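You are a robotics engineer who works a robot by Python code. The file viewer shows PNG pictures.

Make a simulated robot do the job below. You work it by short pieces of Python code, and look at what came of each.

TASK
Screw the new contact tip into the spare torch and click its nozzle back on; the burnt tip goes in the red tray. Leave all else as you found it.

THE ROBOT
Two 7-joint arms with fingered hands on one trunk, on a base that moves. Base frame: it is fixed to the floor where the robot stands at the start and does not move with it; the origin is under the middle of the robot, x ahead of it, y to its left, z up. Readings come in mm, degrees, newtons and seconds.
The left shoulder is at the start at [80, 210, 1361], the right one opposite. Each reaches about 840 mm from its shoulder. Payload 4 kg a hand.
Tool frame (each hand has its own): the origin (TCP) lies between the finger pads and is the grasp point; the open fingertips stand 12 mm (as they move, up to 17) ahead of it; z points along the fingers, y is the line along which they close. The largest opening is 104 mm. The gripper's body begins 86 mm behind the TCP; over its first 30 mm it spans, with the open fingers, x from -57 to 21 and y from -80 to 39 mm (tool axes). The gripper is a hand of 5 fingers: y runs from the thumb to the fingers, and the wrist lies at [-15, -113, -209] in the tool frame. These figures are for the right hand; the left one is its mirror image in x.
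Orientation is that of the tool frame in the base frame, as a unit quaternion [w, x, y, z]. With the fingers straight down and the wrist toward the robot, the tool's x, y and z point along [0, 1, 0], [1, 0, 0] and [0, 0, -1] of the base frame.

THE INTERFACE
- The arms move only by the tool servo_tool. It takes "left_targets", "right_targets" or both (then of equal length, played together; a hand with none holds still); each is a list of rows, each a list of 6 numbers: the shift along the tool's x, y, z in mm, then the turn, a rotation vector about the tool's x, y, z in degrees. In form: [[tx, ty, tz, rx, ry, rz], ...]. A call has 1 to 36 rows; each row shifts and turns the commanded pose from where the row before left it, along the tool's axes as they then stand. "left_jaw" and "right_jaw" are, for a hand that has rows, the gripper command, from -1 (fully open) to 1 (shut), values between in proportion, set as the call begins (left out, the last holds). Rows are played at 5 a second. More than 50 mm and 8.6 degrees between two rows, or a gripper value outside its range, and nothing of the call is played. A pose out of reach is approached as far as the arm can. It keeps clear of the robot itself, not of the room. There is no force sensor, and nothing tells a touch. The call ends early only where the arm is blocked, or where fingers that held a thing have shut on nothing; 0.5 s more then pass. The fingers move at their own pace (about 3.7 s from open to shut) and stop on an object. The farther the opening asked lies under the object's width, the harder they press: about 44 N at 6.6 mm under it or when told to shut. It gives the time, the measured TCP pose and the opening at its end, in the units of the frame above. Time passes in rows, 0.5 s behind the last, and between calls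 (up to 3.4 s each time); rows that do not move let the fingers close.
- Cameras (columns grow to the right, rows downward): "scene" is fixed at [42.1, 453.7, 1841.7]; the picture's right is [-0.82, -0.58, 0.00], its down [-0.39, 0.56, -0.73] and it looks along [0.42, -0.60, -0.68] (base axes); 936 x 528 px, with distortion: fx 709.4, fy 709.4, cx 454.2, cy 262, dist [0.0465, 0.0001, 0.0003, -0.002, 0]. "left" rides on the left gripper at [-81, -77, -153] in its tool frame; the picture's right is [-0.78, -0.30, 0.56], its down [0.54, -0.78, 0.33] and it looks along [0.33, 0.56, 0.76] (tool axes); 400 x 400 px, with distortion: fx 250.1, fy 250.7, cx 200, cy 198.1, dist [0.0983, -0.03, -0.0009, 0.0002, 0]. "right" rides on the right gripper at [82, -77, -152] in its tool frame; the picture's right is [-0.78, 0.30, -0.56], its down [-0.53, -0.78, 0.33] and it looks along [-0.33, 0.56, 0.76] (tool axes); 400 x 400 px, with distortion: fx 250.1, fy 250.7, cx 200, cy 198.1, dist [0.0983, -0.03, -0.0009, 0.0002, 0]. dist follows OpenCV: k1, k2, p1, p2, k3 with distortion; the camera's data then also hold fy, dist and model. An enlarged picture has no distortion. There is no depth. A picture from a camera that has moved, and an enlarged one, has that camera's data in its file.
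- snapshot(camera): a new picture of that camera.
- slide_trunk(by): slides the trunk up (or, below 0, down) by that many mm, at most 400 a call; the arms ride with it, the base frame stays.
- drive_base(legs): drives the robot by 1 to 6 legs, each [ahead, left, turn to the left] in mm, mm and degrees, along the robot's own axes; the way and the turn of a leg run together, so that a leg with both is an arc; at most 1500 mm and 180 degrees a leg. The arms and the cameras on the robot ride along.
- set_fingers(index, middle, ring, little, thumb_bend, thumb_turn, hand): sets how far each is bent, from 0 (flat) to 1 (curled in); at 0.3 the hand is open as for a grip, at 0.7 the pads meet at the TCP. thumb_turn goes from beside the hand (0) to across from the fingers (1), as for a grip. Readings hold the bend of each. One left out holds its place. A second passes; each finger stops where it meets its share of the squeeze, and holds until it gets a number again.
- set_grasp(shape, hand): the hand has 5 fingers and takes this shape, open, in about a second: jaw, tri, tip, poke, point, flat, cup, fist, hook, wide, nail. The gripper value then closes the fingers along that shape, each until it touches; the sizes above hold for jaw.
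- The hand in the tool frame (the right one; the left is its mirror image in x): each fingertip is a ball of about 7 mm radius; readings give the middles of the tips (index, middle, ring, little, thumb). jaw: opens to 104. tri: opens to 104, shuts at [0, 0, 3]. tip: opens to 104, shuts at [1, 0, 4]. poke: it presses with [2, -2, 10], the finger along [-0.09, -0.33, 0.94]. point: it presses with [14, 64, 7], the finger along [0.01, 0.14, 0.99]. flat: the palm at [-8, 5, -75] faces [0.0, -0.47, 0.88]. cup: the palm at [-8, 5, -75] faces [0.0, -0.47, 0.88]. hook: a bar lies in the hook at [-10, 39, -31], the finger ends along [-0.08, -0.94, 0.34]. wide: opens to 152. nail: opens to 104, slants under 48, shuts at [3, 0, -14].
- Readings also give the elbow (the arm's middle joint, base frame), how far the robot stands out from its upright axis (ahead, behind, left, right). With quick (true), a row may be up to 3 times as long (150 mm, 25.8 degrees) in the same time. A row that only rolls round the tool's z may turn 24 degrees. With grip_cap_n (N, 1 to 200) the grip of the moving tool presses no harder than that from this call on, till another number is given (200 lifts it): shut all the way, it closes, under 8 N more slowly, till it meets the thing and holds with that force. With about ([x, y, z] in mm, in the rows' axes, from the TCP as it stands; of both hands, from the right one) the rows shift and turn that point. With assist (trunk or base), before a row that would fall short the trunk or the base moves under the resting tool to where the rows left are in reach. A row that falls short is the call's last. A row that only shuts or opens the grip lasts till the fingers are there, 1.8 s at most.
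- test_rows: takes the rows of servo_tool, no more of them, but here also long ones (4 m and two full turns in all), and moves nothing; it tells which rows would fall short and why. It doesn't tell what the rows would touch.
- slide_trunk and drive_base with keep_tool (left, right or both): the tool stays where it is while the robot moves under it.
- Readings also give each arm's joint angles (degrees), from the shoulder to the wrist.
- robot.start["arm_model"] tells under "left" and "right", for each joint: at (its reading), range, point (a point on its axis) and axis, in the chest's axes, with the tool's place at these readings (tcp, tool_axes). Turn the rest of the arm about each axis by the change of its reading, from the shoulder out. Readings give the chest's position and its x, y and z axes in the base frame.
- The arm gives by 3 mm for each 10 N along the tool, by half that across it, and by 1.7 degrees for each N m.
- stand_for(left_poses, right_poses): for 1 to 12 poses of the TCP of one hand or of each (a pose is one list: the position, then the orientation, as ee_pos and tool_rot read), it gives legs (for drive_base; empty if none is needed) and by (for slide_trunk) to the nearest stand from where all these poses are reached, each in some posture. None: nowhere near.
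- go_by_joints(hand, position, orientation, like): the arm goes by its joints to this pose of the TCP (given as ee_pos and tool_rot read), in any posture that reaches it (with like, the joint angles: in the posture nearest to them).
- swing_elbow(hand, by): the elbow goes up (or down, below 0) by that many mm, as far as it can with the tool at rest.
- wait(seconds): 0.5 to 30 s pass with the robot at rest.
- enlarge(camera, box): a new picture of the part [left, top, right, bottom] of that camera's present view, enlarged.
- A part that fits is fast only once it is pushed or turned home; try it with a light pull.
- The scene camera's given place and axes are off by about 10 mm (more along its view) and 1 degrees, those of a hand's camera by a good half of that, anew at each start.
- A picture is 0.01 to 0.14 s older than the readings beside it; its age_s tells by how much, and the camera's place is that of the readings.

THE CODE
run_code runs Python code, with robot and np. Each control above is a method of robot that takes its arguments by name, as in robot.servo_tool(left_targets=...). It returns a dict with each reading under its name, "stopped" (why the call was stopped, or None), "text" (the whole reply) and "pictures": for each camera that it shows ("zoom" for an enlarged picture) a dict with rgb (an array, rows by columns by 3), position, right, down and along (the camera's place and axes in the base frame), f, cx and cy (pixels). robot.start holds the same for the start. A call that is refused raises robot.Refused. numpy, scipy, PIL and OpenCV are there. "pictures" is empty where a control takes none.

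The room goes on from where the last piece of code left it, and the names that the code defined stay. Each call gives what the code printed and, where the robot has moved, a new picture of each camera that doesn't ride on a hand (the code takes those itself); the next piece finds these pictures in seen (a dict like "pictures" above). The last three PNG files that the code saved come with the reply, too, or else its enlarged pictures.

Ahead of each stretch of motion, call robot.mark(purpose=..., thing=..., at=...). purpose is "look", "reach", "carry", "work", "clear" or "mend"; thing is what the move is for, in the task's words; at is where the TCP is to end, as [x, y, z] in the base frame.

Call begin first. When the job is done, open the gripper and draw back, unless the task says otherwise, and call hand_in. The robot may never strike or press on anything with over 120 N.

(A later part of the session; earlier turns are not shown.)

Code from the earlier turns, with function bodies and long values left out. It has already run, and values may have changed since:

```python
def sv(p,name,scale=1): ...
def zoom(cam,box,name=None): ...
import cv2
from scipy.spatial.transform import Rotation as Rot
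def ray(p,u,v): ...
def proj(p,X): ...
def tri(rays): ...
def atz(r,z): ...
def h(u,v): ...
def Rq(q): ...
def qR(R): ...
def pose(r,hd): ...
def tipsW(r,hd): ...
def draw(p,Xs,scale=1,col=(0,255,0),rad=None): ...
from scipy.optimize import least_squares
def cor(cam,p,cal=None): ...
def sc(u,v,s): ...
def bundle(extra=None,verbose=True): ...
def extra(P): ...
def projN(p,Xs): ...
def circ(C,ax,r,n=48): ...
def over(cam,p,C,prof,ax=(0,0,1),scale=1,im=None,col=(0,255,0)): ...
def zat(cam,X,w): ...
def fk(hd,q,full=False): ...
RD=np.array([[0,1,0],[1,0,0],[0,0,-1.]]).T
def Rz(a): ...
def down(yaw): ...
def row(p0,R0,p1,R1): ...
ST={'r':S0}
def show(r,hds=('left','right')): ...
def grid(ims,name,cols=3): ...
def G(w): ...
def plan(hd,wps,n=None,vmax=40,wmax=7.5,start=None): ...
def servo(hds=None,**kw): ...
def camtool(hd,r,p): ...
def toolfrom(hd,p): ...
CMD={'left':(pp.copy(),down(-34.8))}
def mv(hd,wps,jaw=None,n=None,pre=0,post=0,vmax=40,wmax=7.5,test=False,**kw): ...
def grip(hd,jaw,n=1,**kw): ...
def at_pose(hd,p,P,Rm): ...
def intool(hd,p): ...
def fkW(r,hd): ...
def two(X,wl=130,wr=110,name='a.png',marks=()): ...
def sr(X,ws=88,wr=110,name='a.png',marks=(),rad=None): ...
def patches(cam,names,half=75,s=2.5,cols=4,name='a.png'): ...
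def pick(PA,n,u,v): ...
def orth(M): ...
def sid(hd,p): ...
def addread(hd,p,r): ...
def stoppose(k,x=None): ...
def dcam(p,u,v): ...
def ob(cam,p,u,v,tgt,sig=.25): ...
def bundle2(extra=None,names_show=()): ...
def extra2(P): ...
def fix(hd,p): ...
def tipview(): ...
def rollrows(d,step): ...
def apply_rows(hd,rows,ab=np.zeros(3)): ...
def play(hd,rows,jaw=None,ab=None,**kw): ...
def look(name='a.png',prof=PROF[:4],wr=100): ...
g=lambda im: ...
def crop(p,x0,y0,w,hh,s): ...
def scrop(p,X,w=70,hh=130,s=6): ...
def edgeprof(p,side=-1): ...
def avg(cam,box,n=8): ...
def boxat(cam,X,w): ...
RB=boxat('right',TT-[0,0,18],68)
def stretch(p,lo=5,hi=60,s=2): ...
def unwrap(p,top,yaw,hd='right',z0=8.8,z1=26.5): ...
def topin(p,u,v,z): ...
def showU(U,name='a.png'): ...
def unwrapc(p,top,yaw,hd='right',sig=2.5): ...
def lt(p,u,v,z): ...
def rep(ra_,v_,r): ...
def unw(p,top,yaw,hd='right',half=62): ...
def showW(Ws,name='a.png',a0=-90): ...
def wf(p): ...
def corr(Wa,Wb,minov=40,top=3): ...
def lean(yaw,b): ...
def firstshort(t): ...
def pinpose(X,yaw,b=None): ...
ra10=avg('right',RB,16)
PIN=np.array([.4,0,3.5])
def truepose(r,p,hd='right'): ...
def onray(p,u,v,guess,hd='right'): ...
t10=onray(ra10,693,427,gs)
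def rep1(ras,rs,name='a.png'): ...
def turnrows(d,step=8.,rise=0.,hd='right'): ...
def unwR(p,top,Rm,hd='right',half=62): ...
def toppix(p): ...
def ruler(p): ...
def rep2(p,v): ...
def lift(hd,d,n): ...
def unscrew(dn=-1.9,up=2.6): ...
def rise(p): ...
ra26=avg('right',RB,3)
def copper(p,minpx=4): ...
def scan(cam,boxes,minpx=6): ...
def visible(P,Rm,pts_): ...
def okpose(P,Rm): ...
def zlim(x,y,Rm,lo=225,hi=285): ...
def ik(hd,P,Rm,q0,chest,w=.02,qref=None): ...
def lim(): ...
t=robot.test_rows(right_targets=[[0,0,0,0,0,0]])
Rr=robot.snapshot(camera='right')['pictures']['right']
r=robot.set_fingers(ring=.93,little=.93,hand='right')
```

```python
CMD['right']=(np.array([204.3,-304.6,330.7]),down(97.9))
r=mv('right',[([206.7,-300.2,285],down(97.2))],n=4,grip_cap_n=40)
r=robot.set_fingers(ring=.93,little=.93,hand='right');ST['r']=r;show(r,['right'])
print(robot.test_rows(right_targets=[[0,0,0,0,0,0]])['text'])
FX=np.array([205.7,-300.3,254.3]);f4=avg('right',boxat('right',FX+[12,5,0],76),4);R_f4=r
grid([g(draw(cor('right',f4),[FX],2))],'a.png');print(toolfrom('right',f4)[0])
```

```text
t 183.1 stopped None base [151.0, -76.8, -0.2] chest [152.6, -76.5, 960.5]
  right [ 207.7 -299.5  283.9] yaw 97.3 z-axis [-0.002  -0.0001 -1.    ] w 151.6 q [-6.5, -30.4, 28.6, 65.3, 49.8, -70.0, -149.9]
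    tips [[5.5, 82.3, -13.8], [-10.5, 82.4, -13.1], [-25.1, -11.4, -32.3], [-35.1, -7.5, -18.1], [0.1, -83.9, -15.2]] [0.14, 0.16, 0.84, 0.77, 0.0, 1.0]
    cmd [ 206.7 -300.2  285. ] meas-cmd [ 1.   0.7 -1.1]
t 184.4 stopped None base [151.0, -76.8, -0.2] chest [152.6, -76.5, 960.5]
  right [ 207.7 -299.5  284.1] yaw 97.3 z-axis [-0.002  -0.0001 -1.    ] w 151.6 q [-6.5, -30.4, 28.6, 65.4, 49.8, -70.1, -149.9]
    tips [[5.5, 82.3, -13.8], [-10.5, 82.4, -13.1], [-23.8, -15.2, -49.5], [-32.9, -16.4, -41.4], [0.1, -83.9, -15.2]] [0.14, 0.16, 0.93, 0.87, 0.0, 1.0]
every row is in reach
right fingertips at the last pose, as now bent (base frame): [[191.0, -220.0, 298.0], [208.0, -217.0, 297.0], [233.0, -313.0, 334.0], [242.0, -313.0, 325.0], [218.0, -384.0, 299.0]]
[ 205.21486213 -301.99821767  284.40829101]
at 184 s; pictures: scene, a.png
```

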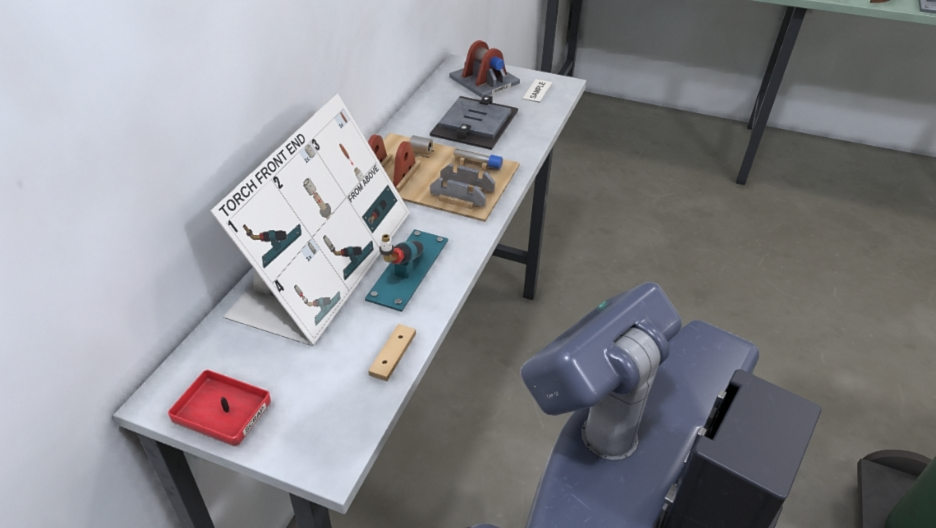

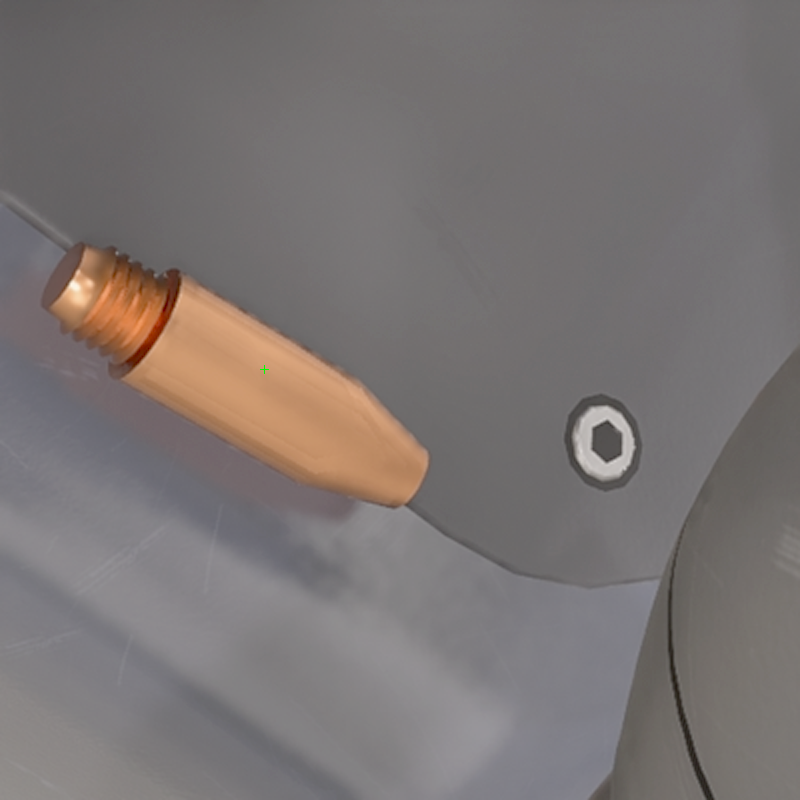

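```python
from scipy.ndimage import map_coordinates
def silpts(q,top,ax,segs,caps):
    # ax points from the top along the part; segs: (s0,r0,s1,r1,n); caps: (s,r,side)
    out=[];o=q['position']
    for s0,r0,s1,r1,n in segs:
        for t in (np.arange(n)+.5)/n:
            s=s0+(s1-s0)*t;rr=r0+(r1-r0)*t;C=top+s*ax;v=o-C;hh=v@ax;w=v-hh*ax;D=np.linalg.norm(w);w/=D;b=np.cross(ax,w)
            c=np.clip((rr+hh*(r1-r0)/(s1-s0))/D,-.99,.99)
            for sg in(1,-1):
                e=c*w+sg*np.sqrt(1-c*c)*b;out.append((C+rr*e,ax*(s1-s0)+e*(r1-r0),e))
    for s,rr,side,span in caps:
        C=top+s*ax;v=o-C;w=v-(v@ax)*ax;w/=np.linalg.norm(w);b=np.cross(ax,w)
        for a in np.radians(np.linspace(-span,span,13)):
            e=side*np.cos(a)*w+np.sin(a)*b;out.append((C+rr*e,np.cross(ax,e),e))
    X=np.array([x[0] for x in out]);T=np.array([x[1]/np.linalg.norm(x[1]) for x in out])
    uv=projN(q,X);t=projN(q,X+.1*T)-uv;t/=np.linalg.norm(t,axis=1)[:,None]
    return uv,np.stack([-t[:,1],t[:,0]],1)
def edges(im,uv,nv,rng):
    ts=np.arange(-rng-1,rng+1.01,.25);P=uv[:,None]+ts[None,:,None]*nv[:,None]
    pr=np.stack([map_coordinates(im[...,k],[P[...,1],P[...,0]],order=1,mode='nearest') for k in range(3)],-1)
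    gr=np.linalg.norm(pr[:,6:]-pr[:,:-6],axis=2);tt=ts[3:-3];i=gr.argmax(1);off=[]
    for k in range(len(uv)):
        a,b=max(i[k]-5,0),i[k]+6;w=np.maximum(gr[k,a:b]-.5*gr[k,i[k]],0);off.append((w*tt[a:b]).sum()/(w.sum()+1e-9))
    return uv+np.array(off)[:,None]*nv,gr.max(1)
def tipmodel(d):
    rt,Lt,Lb,L,re_=d
    return [(1,rt+(5-rt)/Lt,Lt-.7,5-.7*(5-rt)/Lt,8),(Lt+.7,5,Lb-1,5,18)]
def fitpart(views,top,ax,model,dims=None,free_dims=False,prior=None,rngs=(7,4,2.5,2),name='a.png',sc_=2,skip=None):
    # views: (camera dict with f32, caps function)
    ax=np.array(ax,float);ax/=np.linalg.norm(ax);u=np.cross(ax,[.3,.5,.8]);u/=np.linalg.norm(u);w=np.cross(ax,u)
    x=np.concatenate([top,[0,0],dims if free_dims else []])
    def un(x):
        a=ax+np.radians(x[3])*u+np.radians(x[4])*w;return x[:3],a/np.linalg.norm(a),(x[5:] if free_dims else dims)
    for rng in rngs:
        T=[]
        for q,cf in views:
            t,a,d=un(x);uv,nv=silpts(q,t,a,model(d),cf(d));e,st=edges(np.sqrt(np.maximum(q['f32'],0)*255),uv,nv,rng)
            ok=(st>8)
            if q.get('mask') is not None: ok&=q['mask'][np.clip(uv[:,1].astype(int),0,q['mask'].shape[0]-1),np.clip(uv[:,0].astype(int),0,q['mask'].shape[1]-1)]==0
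            T.append((e,nv,ok))
        def res(x):
            t,a,d=un(x);o=[]
            for (q,cf),(e,nv,ok) in zip(views,T): o+=list((((silpts(q,t,a,model(d),cf(d))[0]-e)*nv).sum(1))[ok]/.3)
            if free_dims: o+=list((d-np.array(dims))/2)
            if prior: o+=list(prior(t,a))
            return np.array(o)
        s=least_squares(res,x,loss='cauchy',f_scale=max(1.5,rng-1));x=s.x
    sd=np.sqrt(np.diag(np.linalg.inv(s.jac.T@s.jac+1e-9*np.eye(len(x)))))
    t,a,d=un(x);ims=[]
    for (q,cf),(e,nv,ok) in zip(views,T):
        uv,_=silpts(q,t,a,model(d),cf(d));c=(uv.max(0)+uv.min(0))/2;k=680/np.ptp(uv,axis=0).max()
        im=cv2.warpAffine(g(q['rgb']),np.array([[k,0,400-k*c[0]],[0,k,400-k*c[1]]]),(800,800),flags=cv2.INTER_CUBIC)
        for p_,o_,ee in zip(uv,ok,e): cv2.circle(im,tuple(np.round(((p_-c)*k+400)*16).astype(int)),24,(0,255,0) if o_ and np.linalg.norm(p_-ee)<.8 else (255,0,255),-1,cv2.LINE_AA,4)
        ims.append(im)
    if name: grid(ims,name)
    print('top',t.round(2),'ax',a.round(3),'dims',np.round(d,2) if d is not None else '', 'sd',sd.round(2));return t,a,d,ims
D0=[2.75,8.3,27.6,35.6,2.9]
q4=intool('right',f4)
t0=atz(ray(q4,*h(412,480)),30)
A=fitpart([(q4,lambda d:[(0,d[0],1,80),(d[2],5,1,70),(d[3],d[4],-1,170)])],t0,[1,0,0],tipmodel,D0,True,prior=lambda t,a:[a[2]/.003],name=None)
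Rm=lean(110,-50);q=intool('right',ra26)
B_=fitpart([(q,lambda d:[(0,d[0],-1,170),(d[2],5,1,70)])],onray(ra26,662,418,PIN+14.5*Rm[2]),-Rm[2],tipmodel,D0,True,prior=lambda t,a:list((a+Rm[2])/.01),name=None)
print('new tip in block rel pinch (yaw frame)',(RD.T@lean(0,-50)@(B_[0]-PIN)).round(2))
q=intool('right',ra10)
C_=fitpart([(q,lambda d:[(0,d[0],-1,170),(d[2],5,1,70)])],t10,-Rm[2],tipmodel,D0,True,prior=lambda t,a:list((a+Rm[2])/.01),name=None)
print('burnt rel pinch (yaw frame)',(RD.T@lean(0,-50)@(C_[0]-PIN)).round(2))
grid(A[3]+B_[3]+C_[3],'a.png',2)
```

```text
top [-23.16   4.5   42.71] ax [1.    0.016 0.003] dims [ 3.01  9.17 28.76 37.36  3.16] sd [0.24 0.18 0.46 0.07 0.27 0.04 0.27 0.1  0.11 0.03]
top [-10.92   0.81  -4.75] ax [0.778 0.029 0.628] dims [ 2.82  8.9  26.86 35.6   2.9 ] sd [0.16 0.14 0.28 0.26 0.5  0.03 0.11 0.06 2.   2.  ]
new tip in block rel pinch (yaw frame) [ -0.96   0.81 -13.98]
top [-12.42   0.6   -6.57] ax [ 0.76  -0.002  0.65 ] dims [ 2.79  9.06 27.41 35.6   2.9 ] sd [0.14 0.11 0.23 0.16 0.31 0.02 0.09 0.05 2.   2.  ]
burnt rel pinch (yaw frame) [ -0.52   0.6  -16.3 ]
at 184 s; pictures: a.png
```

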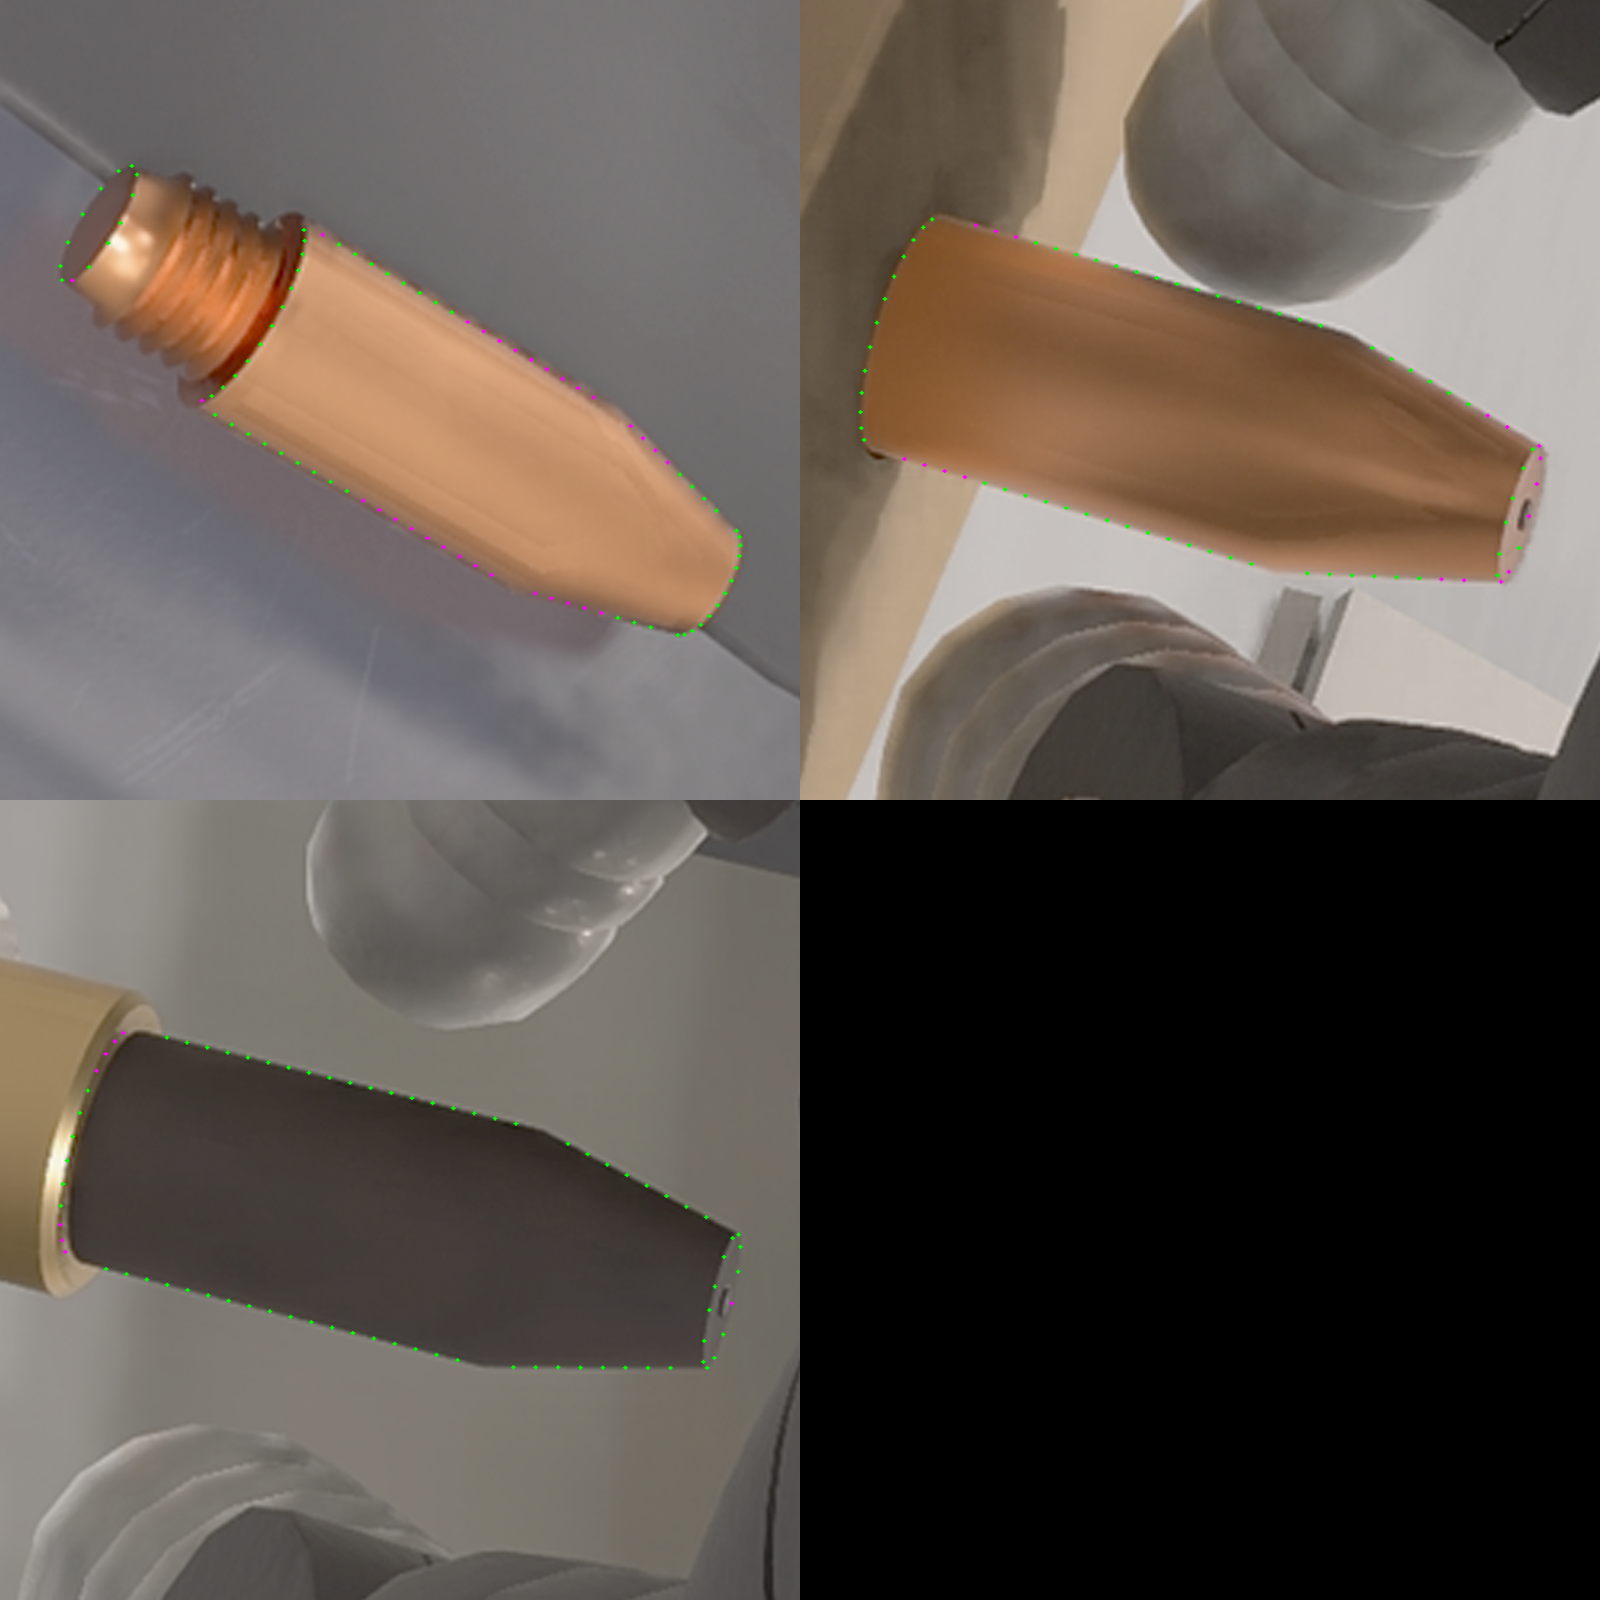

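```python
D0=np.array([2.8,9,27,35,2.95])
A=fitpart([(q4,lambda d:[(0,d[0],1,80),(d[2],5,1,60),(d[3],d[4],-1,170)])],t0,[1,0,0],lambda d:[],D0,prior=lambda t,a:[a[2]/.003],name=None)
top,ax=A[:2];gc=top+ax*(35-18.6);print('grasp point in tool',gc.round(2))
ang=np.degrees(np.arctan2(ax[1],ax[0]))
d=gc-np.array([-.3,0,7.5]);print(d,ang)
rows=[[d[0]*k,d[1]*k,d[2]*k,0,0,ang*k] for k in(.35,.35,.2,.1)]
print(robot.test_rows(right_targets=rows)['text'])
r=play('right',rows,grip_cap_n=10)
f5=avg('right',RB,4)
A5=fitpart([(intool('right',f5),lambda d:[(0,d[0],1,80),(d[2],5,1,60),(d[3],d[4],-1,170)])],top-d,[1,0,0],lambda d:[],D0,prior=lambda t,a:[a[2]/.003],rngs=(10,7,4,2.5,2))
print(toolfrom('right',f5)[0])
```

```text
top [-21.12   2.65  37.97] ax [0.99  0.064 0.123] dims [ 2.8   9.   27.   35.    2.95] sd [0.16 0.14 0.3  0.16 0.37]
grasp point in tool [-4.88  3.7  39.98]
[-4.57839018  3.69768385 32.48321552] 3.695934437601741
every row is in reach
right fingertips at the last pose, as now bent (base frame): [[200.0, -215.0, 266.0], [217.0, -213.0, 265.0], [237.0, -311.0, 302.0], [246.0, -311.0, 293.0], [217.0, -380.0, 267.0]]
t 185.7 stopped None base [151.0, -76.8, -0.2] chest [152.6, -76.5, 960.5]
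  right [ 212.5 -297.   251.6] yaw 93.6 z-axis [ 0.0039  0.0021 -1.    ] w 151.6 q [-6.8, -25.2, 31.3, 54.6, 51.0, -65.7, -153.8]
    tips [[5.5, 82.3, -13.8], [-10.5, 82.4, -13.1], [-23.8, -15.2, -49.5], [-33.7, -17.4, -48.5], [0.1, -83.9, -15.2]] [0.14, 0.16, 0.93, 0.9, 0.0, 1.0]
    cmd [ 210.9 -296.1  252.5] meas-cmd [ 1.6 -0.9 -0.9]
top [-16.5    1.56   6.45] ax [ 0.999 -0.033  0.001] dims [ 2.8   9.   27.   35.    2.95] sd [0.14 0.12 0.23 0.1  0.2 ]
[ 210.89816981 -297.61229207  251.12146681]
at 186 s; pictures: scene, a.png
```

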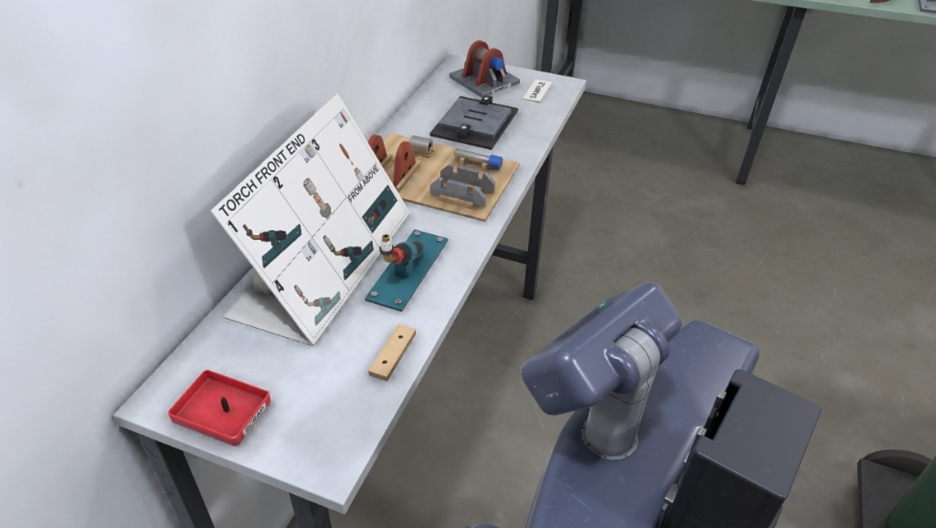

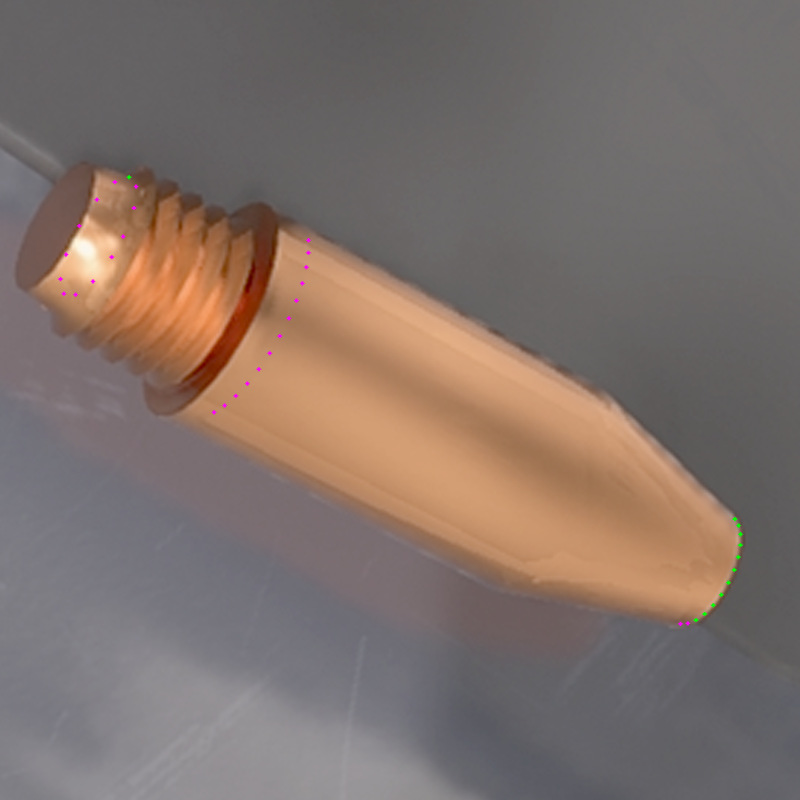

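```python
import inspect
def fitpart(views,top,ax,model,dims=None,free_dims=False,prior=None,rngs=(5,3,2.5,2),name='a.png'):
    ax=np.array(ax,float);ax/=np.linalg.norm(ax);u=np.cross(ax,[.3,.5,.8]);u/=np.linalg.norm(u);w=np.cross(ax,u)
    x=np.concatenate([top,[0,0],dims if free_dims else []])
    def un(x):
        a=ax+np.radians(x[3])*u+np.radians(x[4])*w;return x[:3],a/np.linalg.norm(a),(x[5:] if free_dims else dims)
    for rng in rngs:
        T=[]
        for q,cf in views:
            t,a,d=un(x);uv,nv=silpts(q,t,a,model(d),cf(d));e,st=edges(np.sqrt(np.maximum(q['f32'],0)*255),uv,nv,rng)
            ok=(st>8)
            if q.get('mask') is not None: ok&=q['mask'][np.clip(uv[:,1].astype(int),0,q['mask'].shape[0]-1),np.clip(uv[:,0].astype(int),0,q['mask'].shape[1]-1)]==0
            T.append((e,nv,ok))
        c_=max(1.5,rng-.5)
        def res(x):
            t,a,d=un(x);o=[]
            for (q,cf),(e,nv,ok) in zip(views,T):
                z=(((silpts(q,t,a,model(d),cf(d))[0]-e)*nv).sum(1))[ok]/.3;o+=list(np.sign(z)*c_*np.sqrt(np.log1p((z/c_)**2)))
            if free_dims: o+=list((d-np.array(dims))/2)
            if prior: o+=list(prior(t,a))
            return np.array(o)
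        s=least_squares(res,x);x=s.x
    sd=np.sqrt(np.diag(np.linalg.inv(s.jac.T@s.jac+1e-9*np.eye(len(x)))))
    t,a,d=un(x);ims=[]
    for (q,cf),(e,nv,ok) in zip(views,T):
        uv,_=silpts(q,t,a,model(d),cf(d));c=(uv.max(0)+uv.min(0))/2;k=660/np.ptp(uv,axis=0).max()
        im=cv2.warpAffine(g(q['rgb']),np.array([[k,0,400-k*c[0]],[0,k,400-k*c[1]]]),(800,800),flags=cv2.INTER_CUBIC)
        for p_,o_,ee in zip(uv,ok,e): cv2.circle(im,tuple(np.round(((p_-c)*k+400)*16).astype(int)),28,(0,255,0) if o_ and np.linalg.norm(p_-ee)<.8 else (255,0,255),-1,cv2.LINE_AA,4)
        ims.append(im)
    if name: grid(ims,name)
    print('top',t.round(2),'ax',a.round(3),'dims',np.round(d,2) if d is not None else '', 'sd',sd.round(2));return t,a,d,ims
capsF=lambda d:[(0,d[0],1,80),(d[2],5,1,60),(d[3],d[4],-1,170)]
def init2(q,uvs,uvt,L=35.):
    f=lambda z:np.linalg.norm(atz(ray(q,*uvs),z)-atz(ray(q,*uvt),z));z=0+(L-f(0))/(f(1)-f(0))
    a,b=atz(ray(q,*uvs),z),atz(ray(q,*uvt),z);return b,(a-b)/L
t_,a_=init2(q4,h(63,277),h(410,477));print(t_,a_)
A=fitpart([(q4,capsF)],t_,a_,lambda d:[],D0,prior=lambda t,a:[a[2]/.003],name=None)
Rrel=Rot.from_euler('z',ang,degrees=True).as_matrix()
A5=fitpart([(intool('right',f5),capsF)],Rrel.T@(A[0]-d),Rrel.T@A[1],lambda d:[],D0,prior=lambda t,a:[a[2]/.003],rngs=(7,5,3,2.5,2),name=None)
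grid(A[3]+A5[3],'a.png')
```

```text
[-16.34134554  -0.75877265  28.85002066] [0.99998512 0.00545544 0.        ]
top [-16.53  -0.6   29.7 ] ax [1.    0.018 0.007] dims [ 2.8   9.   27.   35.    2.95] sd [0.09 0.07 0.18 0.07 0.14]
top [-11.86  -2.09  -1.4 ] ax [ 1.    -0.03   0.003] dims [ 2.8   9.   27.   35.    2.95] sd [0.16 0.12 0.26 0.08 0.19]
at 186 s; pictures: a.png
```

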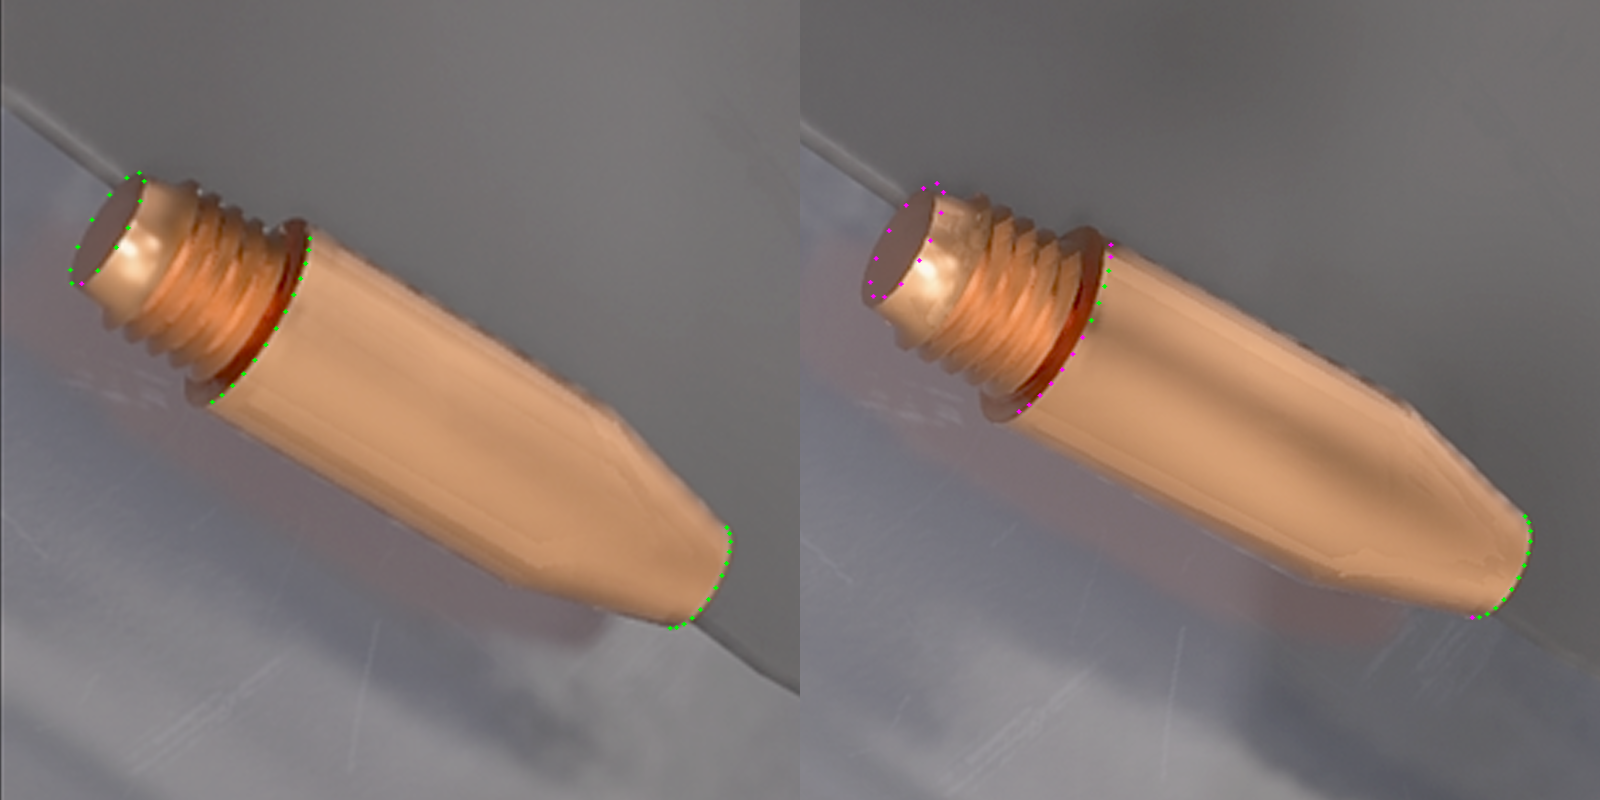

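```python
q5=intool('right',f5)
uvs=proj(q5,A5[0]+35*A5[1])+[-2.3,2.4];uvt=proj(q5,A5[0])
t_,a_=init2(q5,uvs,uvt);print(t_,a_)
A5=fitpart([(q5,capsF)],t_,a_,lambda d:[],D0,prior=lambda t,a:[a[2]/.003],rngs=(3,2.5,2))
print(Rrel.T@(A[0]-d),Rrel.T@A[1])
print(robot.test_rows(right_targets=[[0,0,1,0,0,0]]*12)['text'])
```

```text
[-11.29405405  -2.54003671  -2.37319769] [ 0.99903865 -0.04383802  0.        ]
top [-11.07  -2.66  -2.71] ax [ 0.999 -0.046  0.002] dims [ 2.8   9.   27.   35.    2.95] sd [0.08 0.06 0.13 0.06 0.11]
[-12.20381232  -3.51909115  -2.77862106] [ 0.99889381 -0.04655853  0.0065918 ]
every row is in reach
right fingertips at the last pose, as now bent (base frame): [[200.0, -215.0, 254.0], [217.0, -213.0, 253.0], [237.0, -311.0, 290.0], [246.0, -311.0, 288.0], [217.0, -380.0, 255.0]]
at 186 s; pictures: scene, a.png
```

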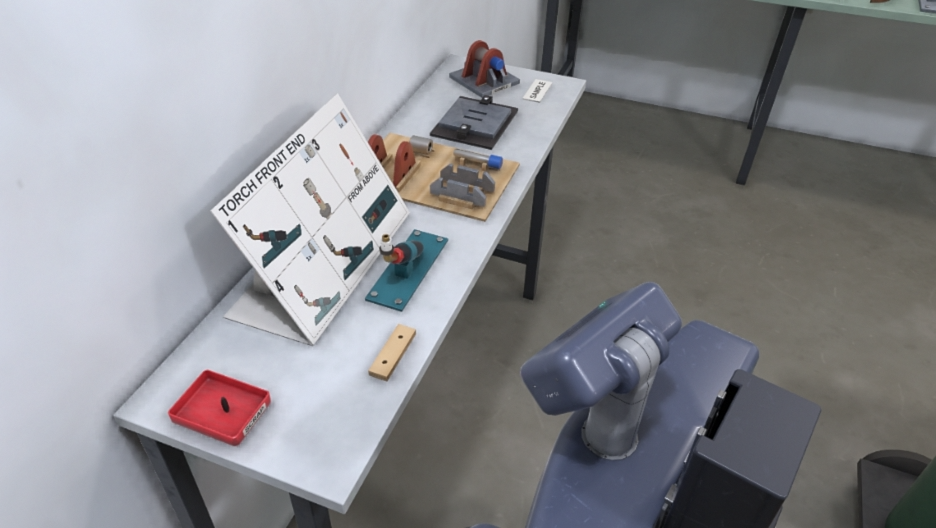

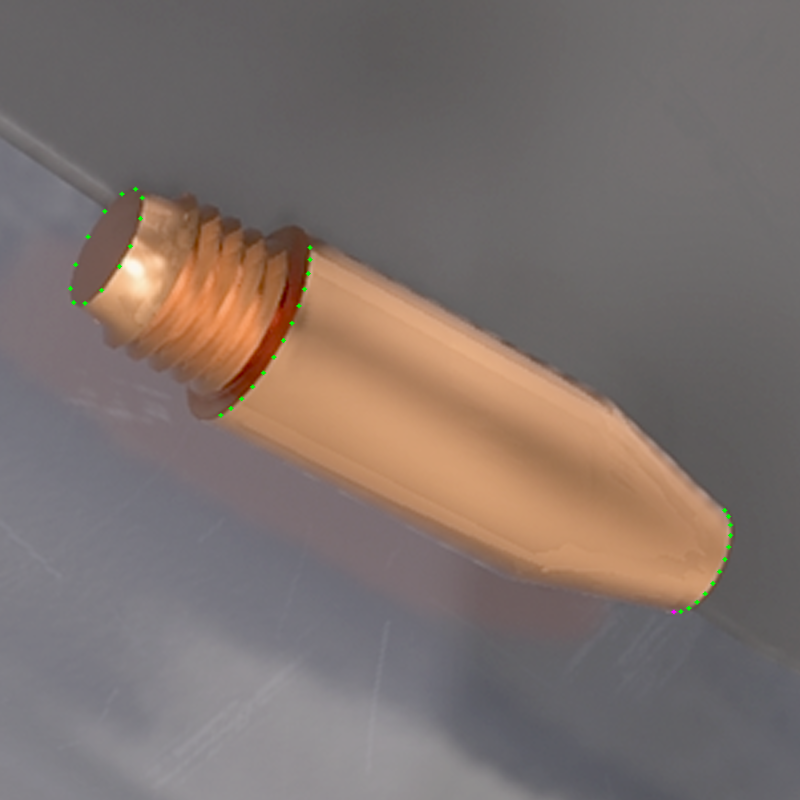

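```python
top,ax=A5[:2];gc=top+ax*16.7;ang=np.degrees(np.arctan2(ax[1],ax[0]));d=gc-np.array([0,.2,7.0]);print(d,ang)
P0,R0=CMD['right']
r=mv('right',[(P0+R0@d,R0@Rot.from_euler('z',ang,degrees=True).as_matrix())],n=3)
f6=avg('right',RB,4);q6=intool('right',f6)
A6=fitpart([(q6,capsF)],[-16.7,.2,7.],[1,0,0],lambda d:[],D0,prior=lambda t,a:[a[2]/.003,(t[2]-7)/.3],rngs=(9,6,4,3,2))
print(toolfrom('right',f6)[0])
```

```text
[ 5.61298966 -3.63230487 -9.68676411] -2.6548927674534197
t 187.6 stopped None base [151.0, -76.8, -0.2] chest [152.6, -76.6, 960.5]
  right [ 206.6 -300.6  261.4] yaw 96.2 z-axis [-0.0001  0.002  -1.    ] w 151.6 q [-7.4, -27.0, 30.7, 57.8, 50.3, -67.2, -153.4]
    tips [[5.5, 82.3, -13.8], [-10.5, 82.4, -13.1], [-23.8, -15.2, -49.5], [-33.3, -14.3, -54.5], [0.1, -83.9, -15.2]] [0.14, 0.16, 0.93, 0.93, 0.0, 1.0]
    cmd [ 205.5 -300.   262.2] meas-cmd [ 1.1 -0.6 -0.8]
top [-17.    -0.07   6.79] ax [ 1.    -0.003  0.005] dims [ 2.8   9.   27.   35.    2.95] sd [0.08 0.06 0.13 0.05 0.11]
[ 205.78286666 -301.74990991  261.29845948]
at 188 s; pictures: scene, a.png
```

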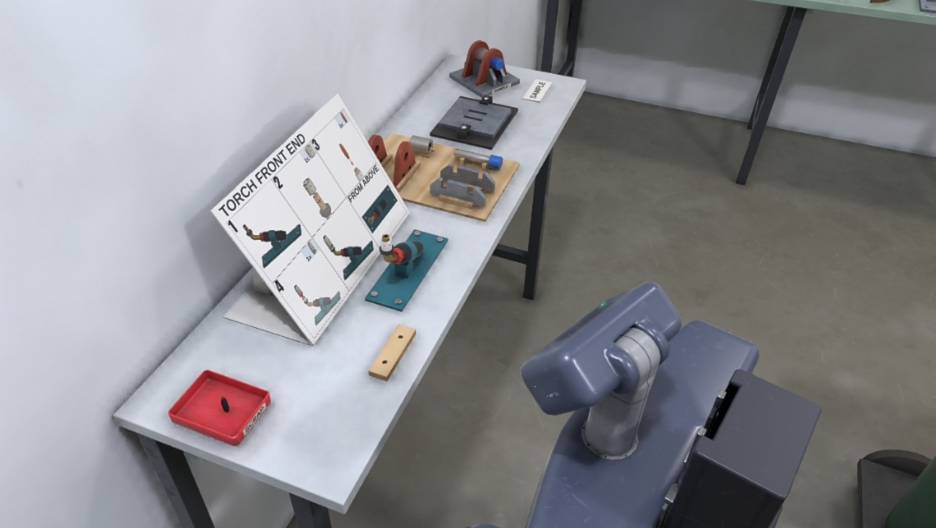

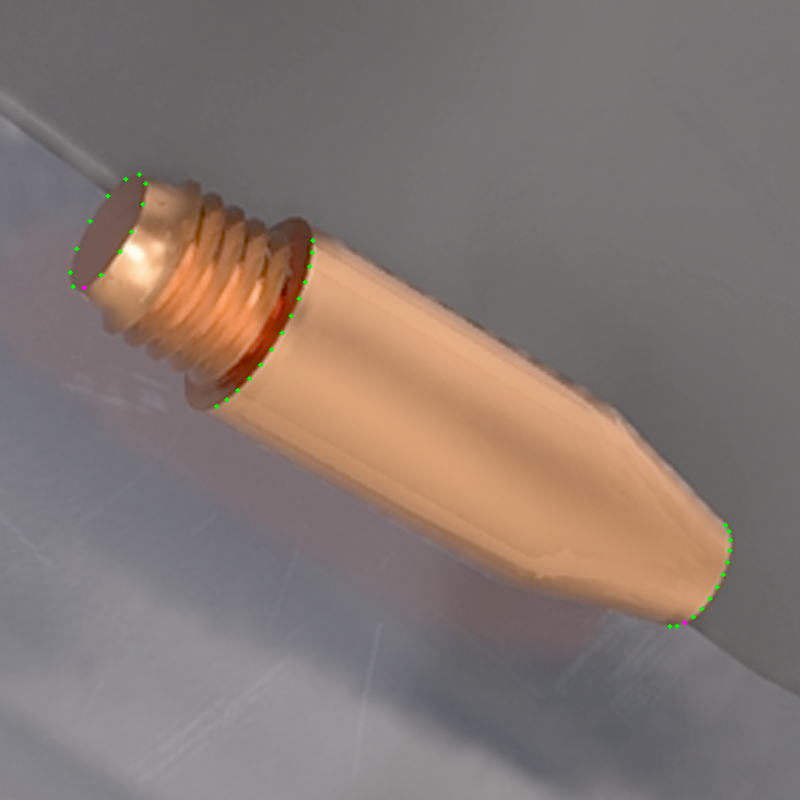

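```python
r=robot.set_grasp(shape='tri',hand='right');ST['r']=r;show(r,['right'])
print(robot.test_rows(right_targets=[[0,0,0,0,0,0]]*3)['text'])
print(robot.test_rows(right_targets=[[0,0,-2,0,0,0]]*6)['text'])
Rr=robot.snapshot(camera='right')['pictures']['right'];f7=avg('right',RB,2)
grid([g(draw(Rr,[],2)),g(draw(intool('right',f7),[A6[0],A6[0]+35*A6[1]],2))],'a.png')
```

```text
t 188.5 stopped None base [151.0, -76.8, -0.2] chest [152.6, -76.5, 960.5]
  right [ 206.9 -300.4  261.4] yaw 96.2 z-axis [-0.0001  0.002  -1.    ] w 103.8 q [-7.4, -27.0, 30.7, 57.8, 50.3, -67.2, -153.3]
    tips [[10.0, 60.0, 1.7], [-9.3, 59.8, 4.1], [-24.4, -9.6, -54.2], [-36.4, -9.0, -61.3], [0.0, -59.4, 0.2]] [0.29, 0.29, 0.95, 0.96, 0.28, 0.97]
every row is in reach
right fingertips at the last pose, as now bent (base frame): [[191.0, -242.0, 260.0], [209.0, -240.0, 258.0], [231.0, -308.0, 316.0], [243.0, -305.0, 323.0], [213.0, -360.0, 261.0]]
every row is in reach
right fingertips at the last pose, as now bent (base frame): [[191.0, -242.0, 272.0], [209.0, -240.0, 270.0], [231.0, -308.0, 328.0], [243.0, -305.0, 335.0], [213.0, -360.0, 273.0]]
at 188 s; pictures: scene, a.png
```

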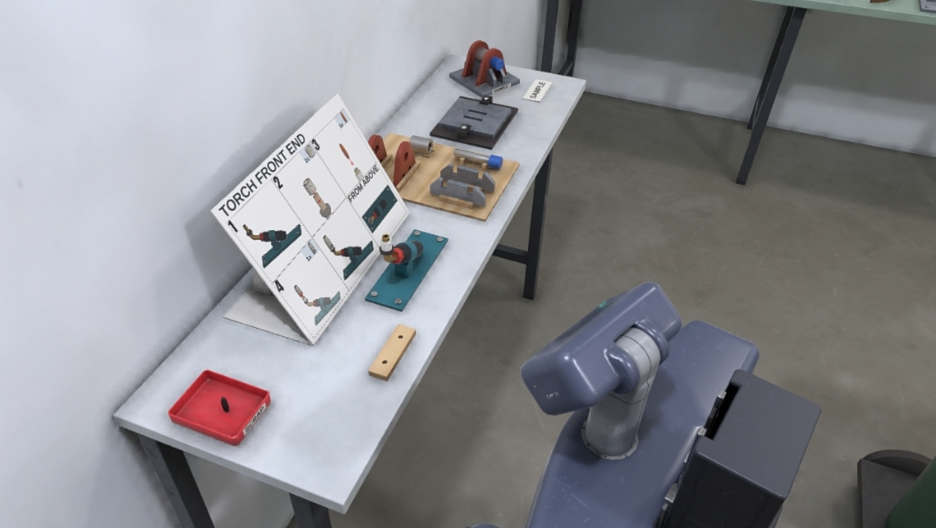

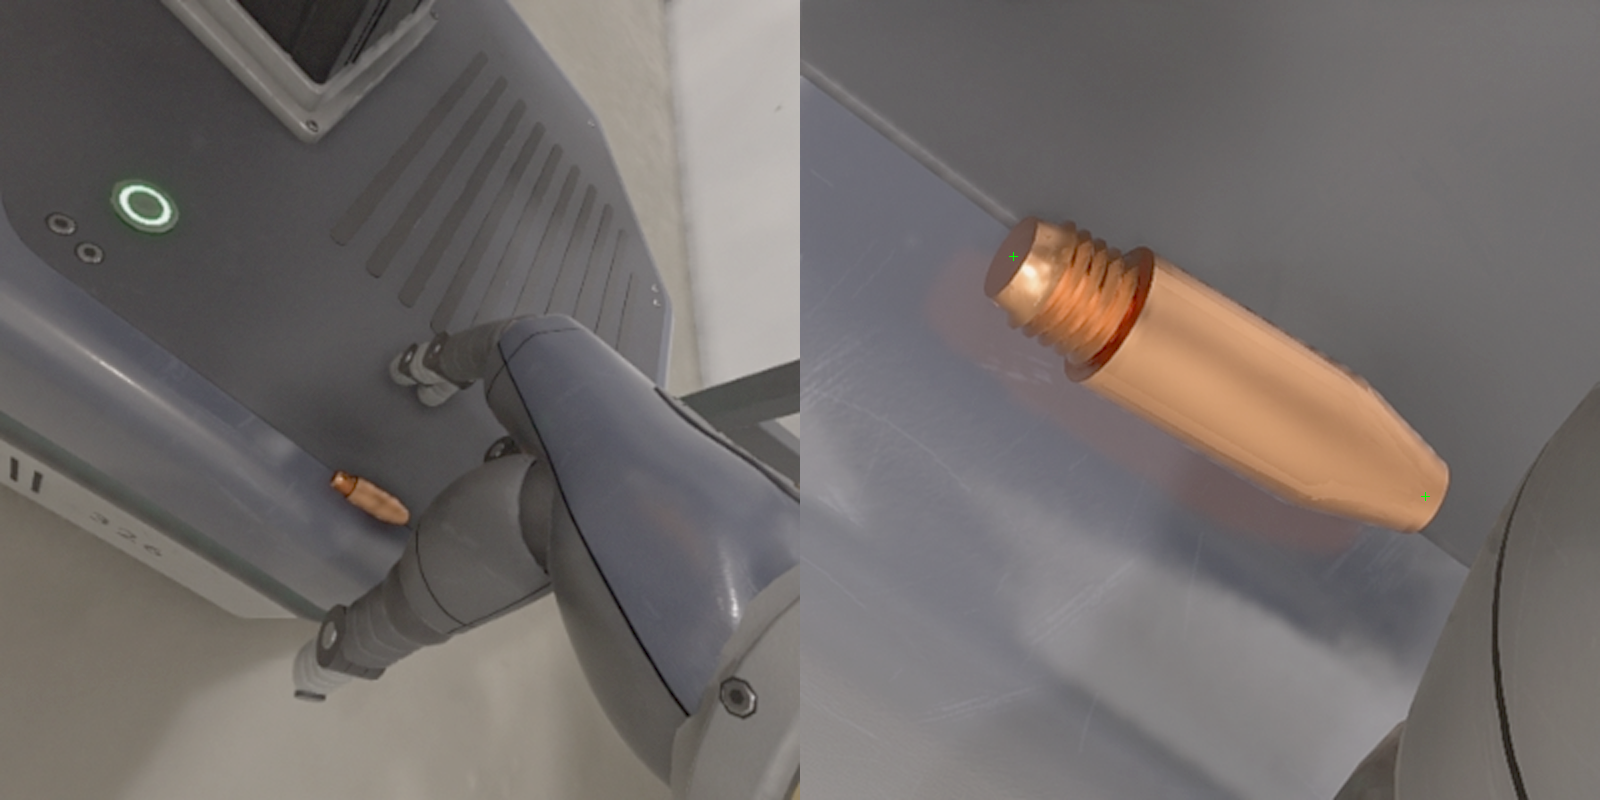

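```python
r=grip('right',G(18),8)
f8=avg('right',RB,2)
grid([g(draw(intool('right',f8),[A6[0],A6[0]+35*A6[1]]+r['right_fingertips'],2))],'a.png')
print(robot.test_rows(right_targets=[[0,0,.5,0,0,0]]*12)['text'])
```

```text
t 191.7 stopped None base [151.0, -76.8, -0.2] chest [152.6, -76.5, 960.6]
  right [ 207.2 -301.7  262.6] yaw 96.2 z-axis [ 0.  0. -1.] w 16.8 q [-7.4, -27.1, 30.7, 58.0, 50.3, -67.3, -153.2]
    tips [[8.8, 15.8, 5.0], [-9.3, 16.2, 4.0], [-25.3, -7.4, -54.6], [-35.8, -8.4, -62.0], [0.0, -16.1, 3.9]] [0.63, 0.63, 0.95, 0.96, 0.64, 1.0]
    meas-cmd [ 1.7 -1.7  0.4]
every row is in reach
right fingertips at the last pose, as now bent (base frame): [[196.0, -285.0, 252.0], [213.0, -283.0, 252.0], [232.0, -305.0, 311.0], [243.0, -305.0, 318.0], [208.0, -316.0, 253.0]]
at 192 s; pictures: scene, a.png
```

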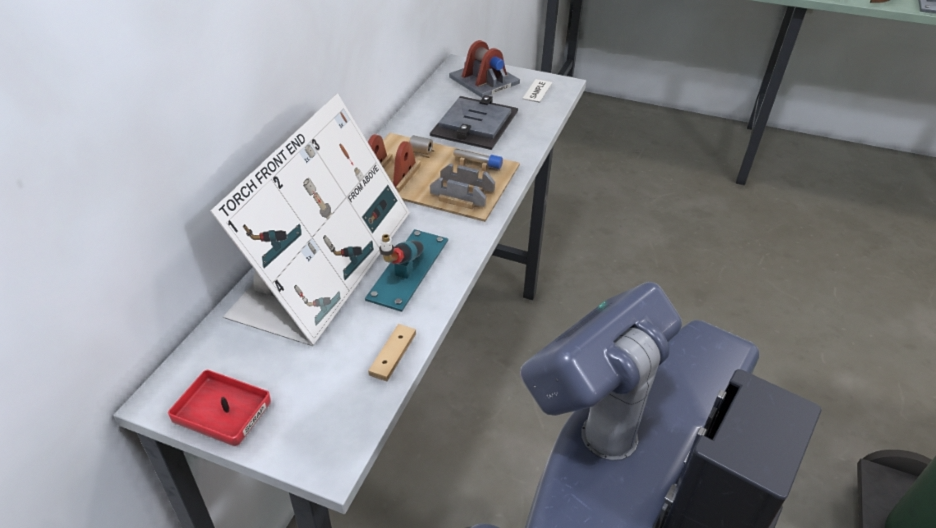

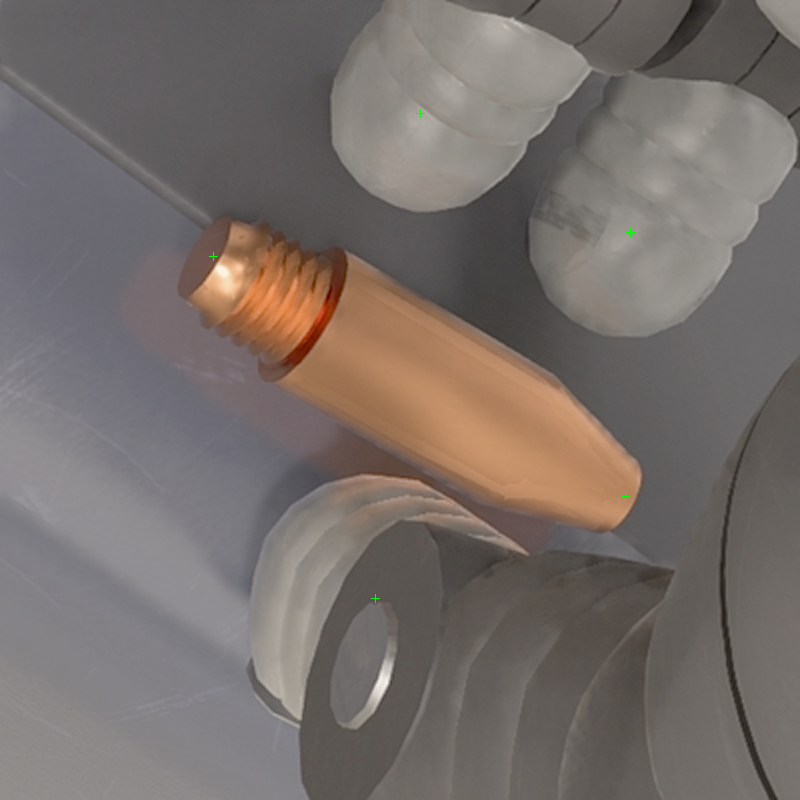

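```python
r=play('right',[[0,0,1.4,0,0,0]],grip_cap_n=6)
f9=avg('right',RB,2)
r=grip('right',1,3)
f10=avg('right',RB,3)
grid([g(draw(intool('right',p),[A6[0],A6[0]+35*A6[1]],2)) for p in(f9,f10)],'a.png')
```

```text
t 192.0 stopped None base [151.0, -76.8, -0.2] chest [152.6, -76.5, 960.5]
  right [ 207.2 -301.8  262.6] yaw 96.2 z-axis [ 0.  0. -1.] w 16.3 q [-7.3, -27.1, 30.6, 58.1, 50.3, -67.2, -153.1]
    tips [[8.8, 15.8, 5.0], [-9.3, 16.2, 4.0], [-25.3, -7.4, -54.6], [-35.8, -8.4, -62.0], [0.0, -16.1, 3.9]] [0.62, 0.63, 0.95, 0.96, 0.64, 1.0]
    cmd [ 205.5 -300.   260.8] meas-cmd [ 1.7 -1.8  1.8]
t 193.5 stopped None base [151.0, -76.8, -0.2] chest [152.6, -76.5, 960.5]
  right [ 207.4 -302.2  262.9] yaw 96.0 z-axis [ 0.0001 -0.002  -1.    ] w 0.5 q [-7.3, -27.2, 30.6, 58.2, 50.3, -67.2, -153.1]
    tips [[8.8, 6.9, 4.5], [-8.8, 8.1, 3.6], [-25.3, -7.1, -60.1], [-35.4, -8.1, -66.2], [0.2, -11.1, 4.8]] [0.68, 0.69, 0.98, 0.99, 0.69, 1.0]
    meas-cmd [ 1.9 -2.2  2.1]
at 194 s; pictures: scene, a.png
```

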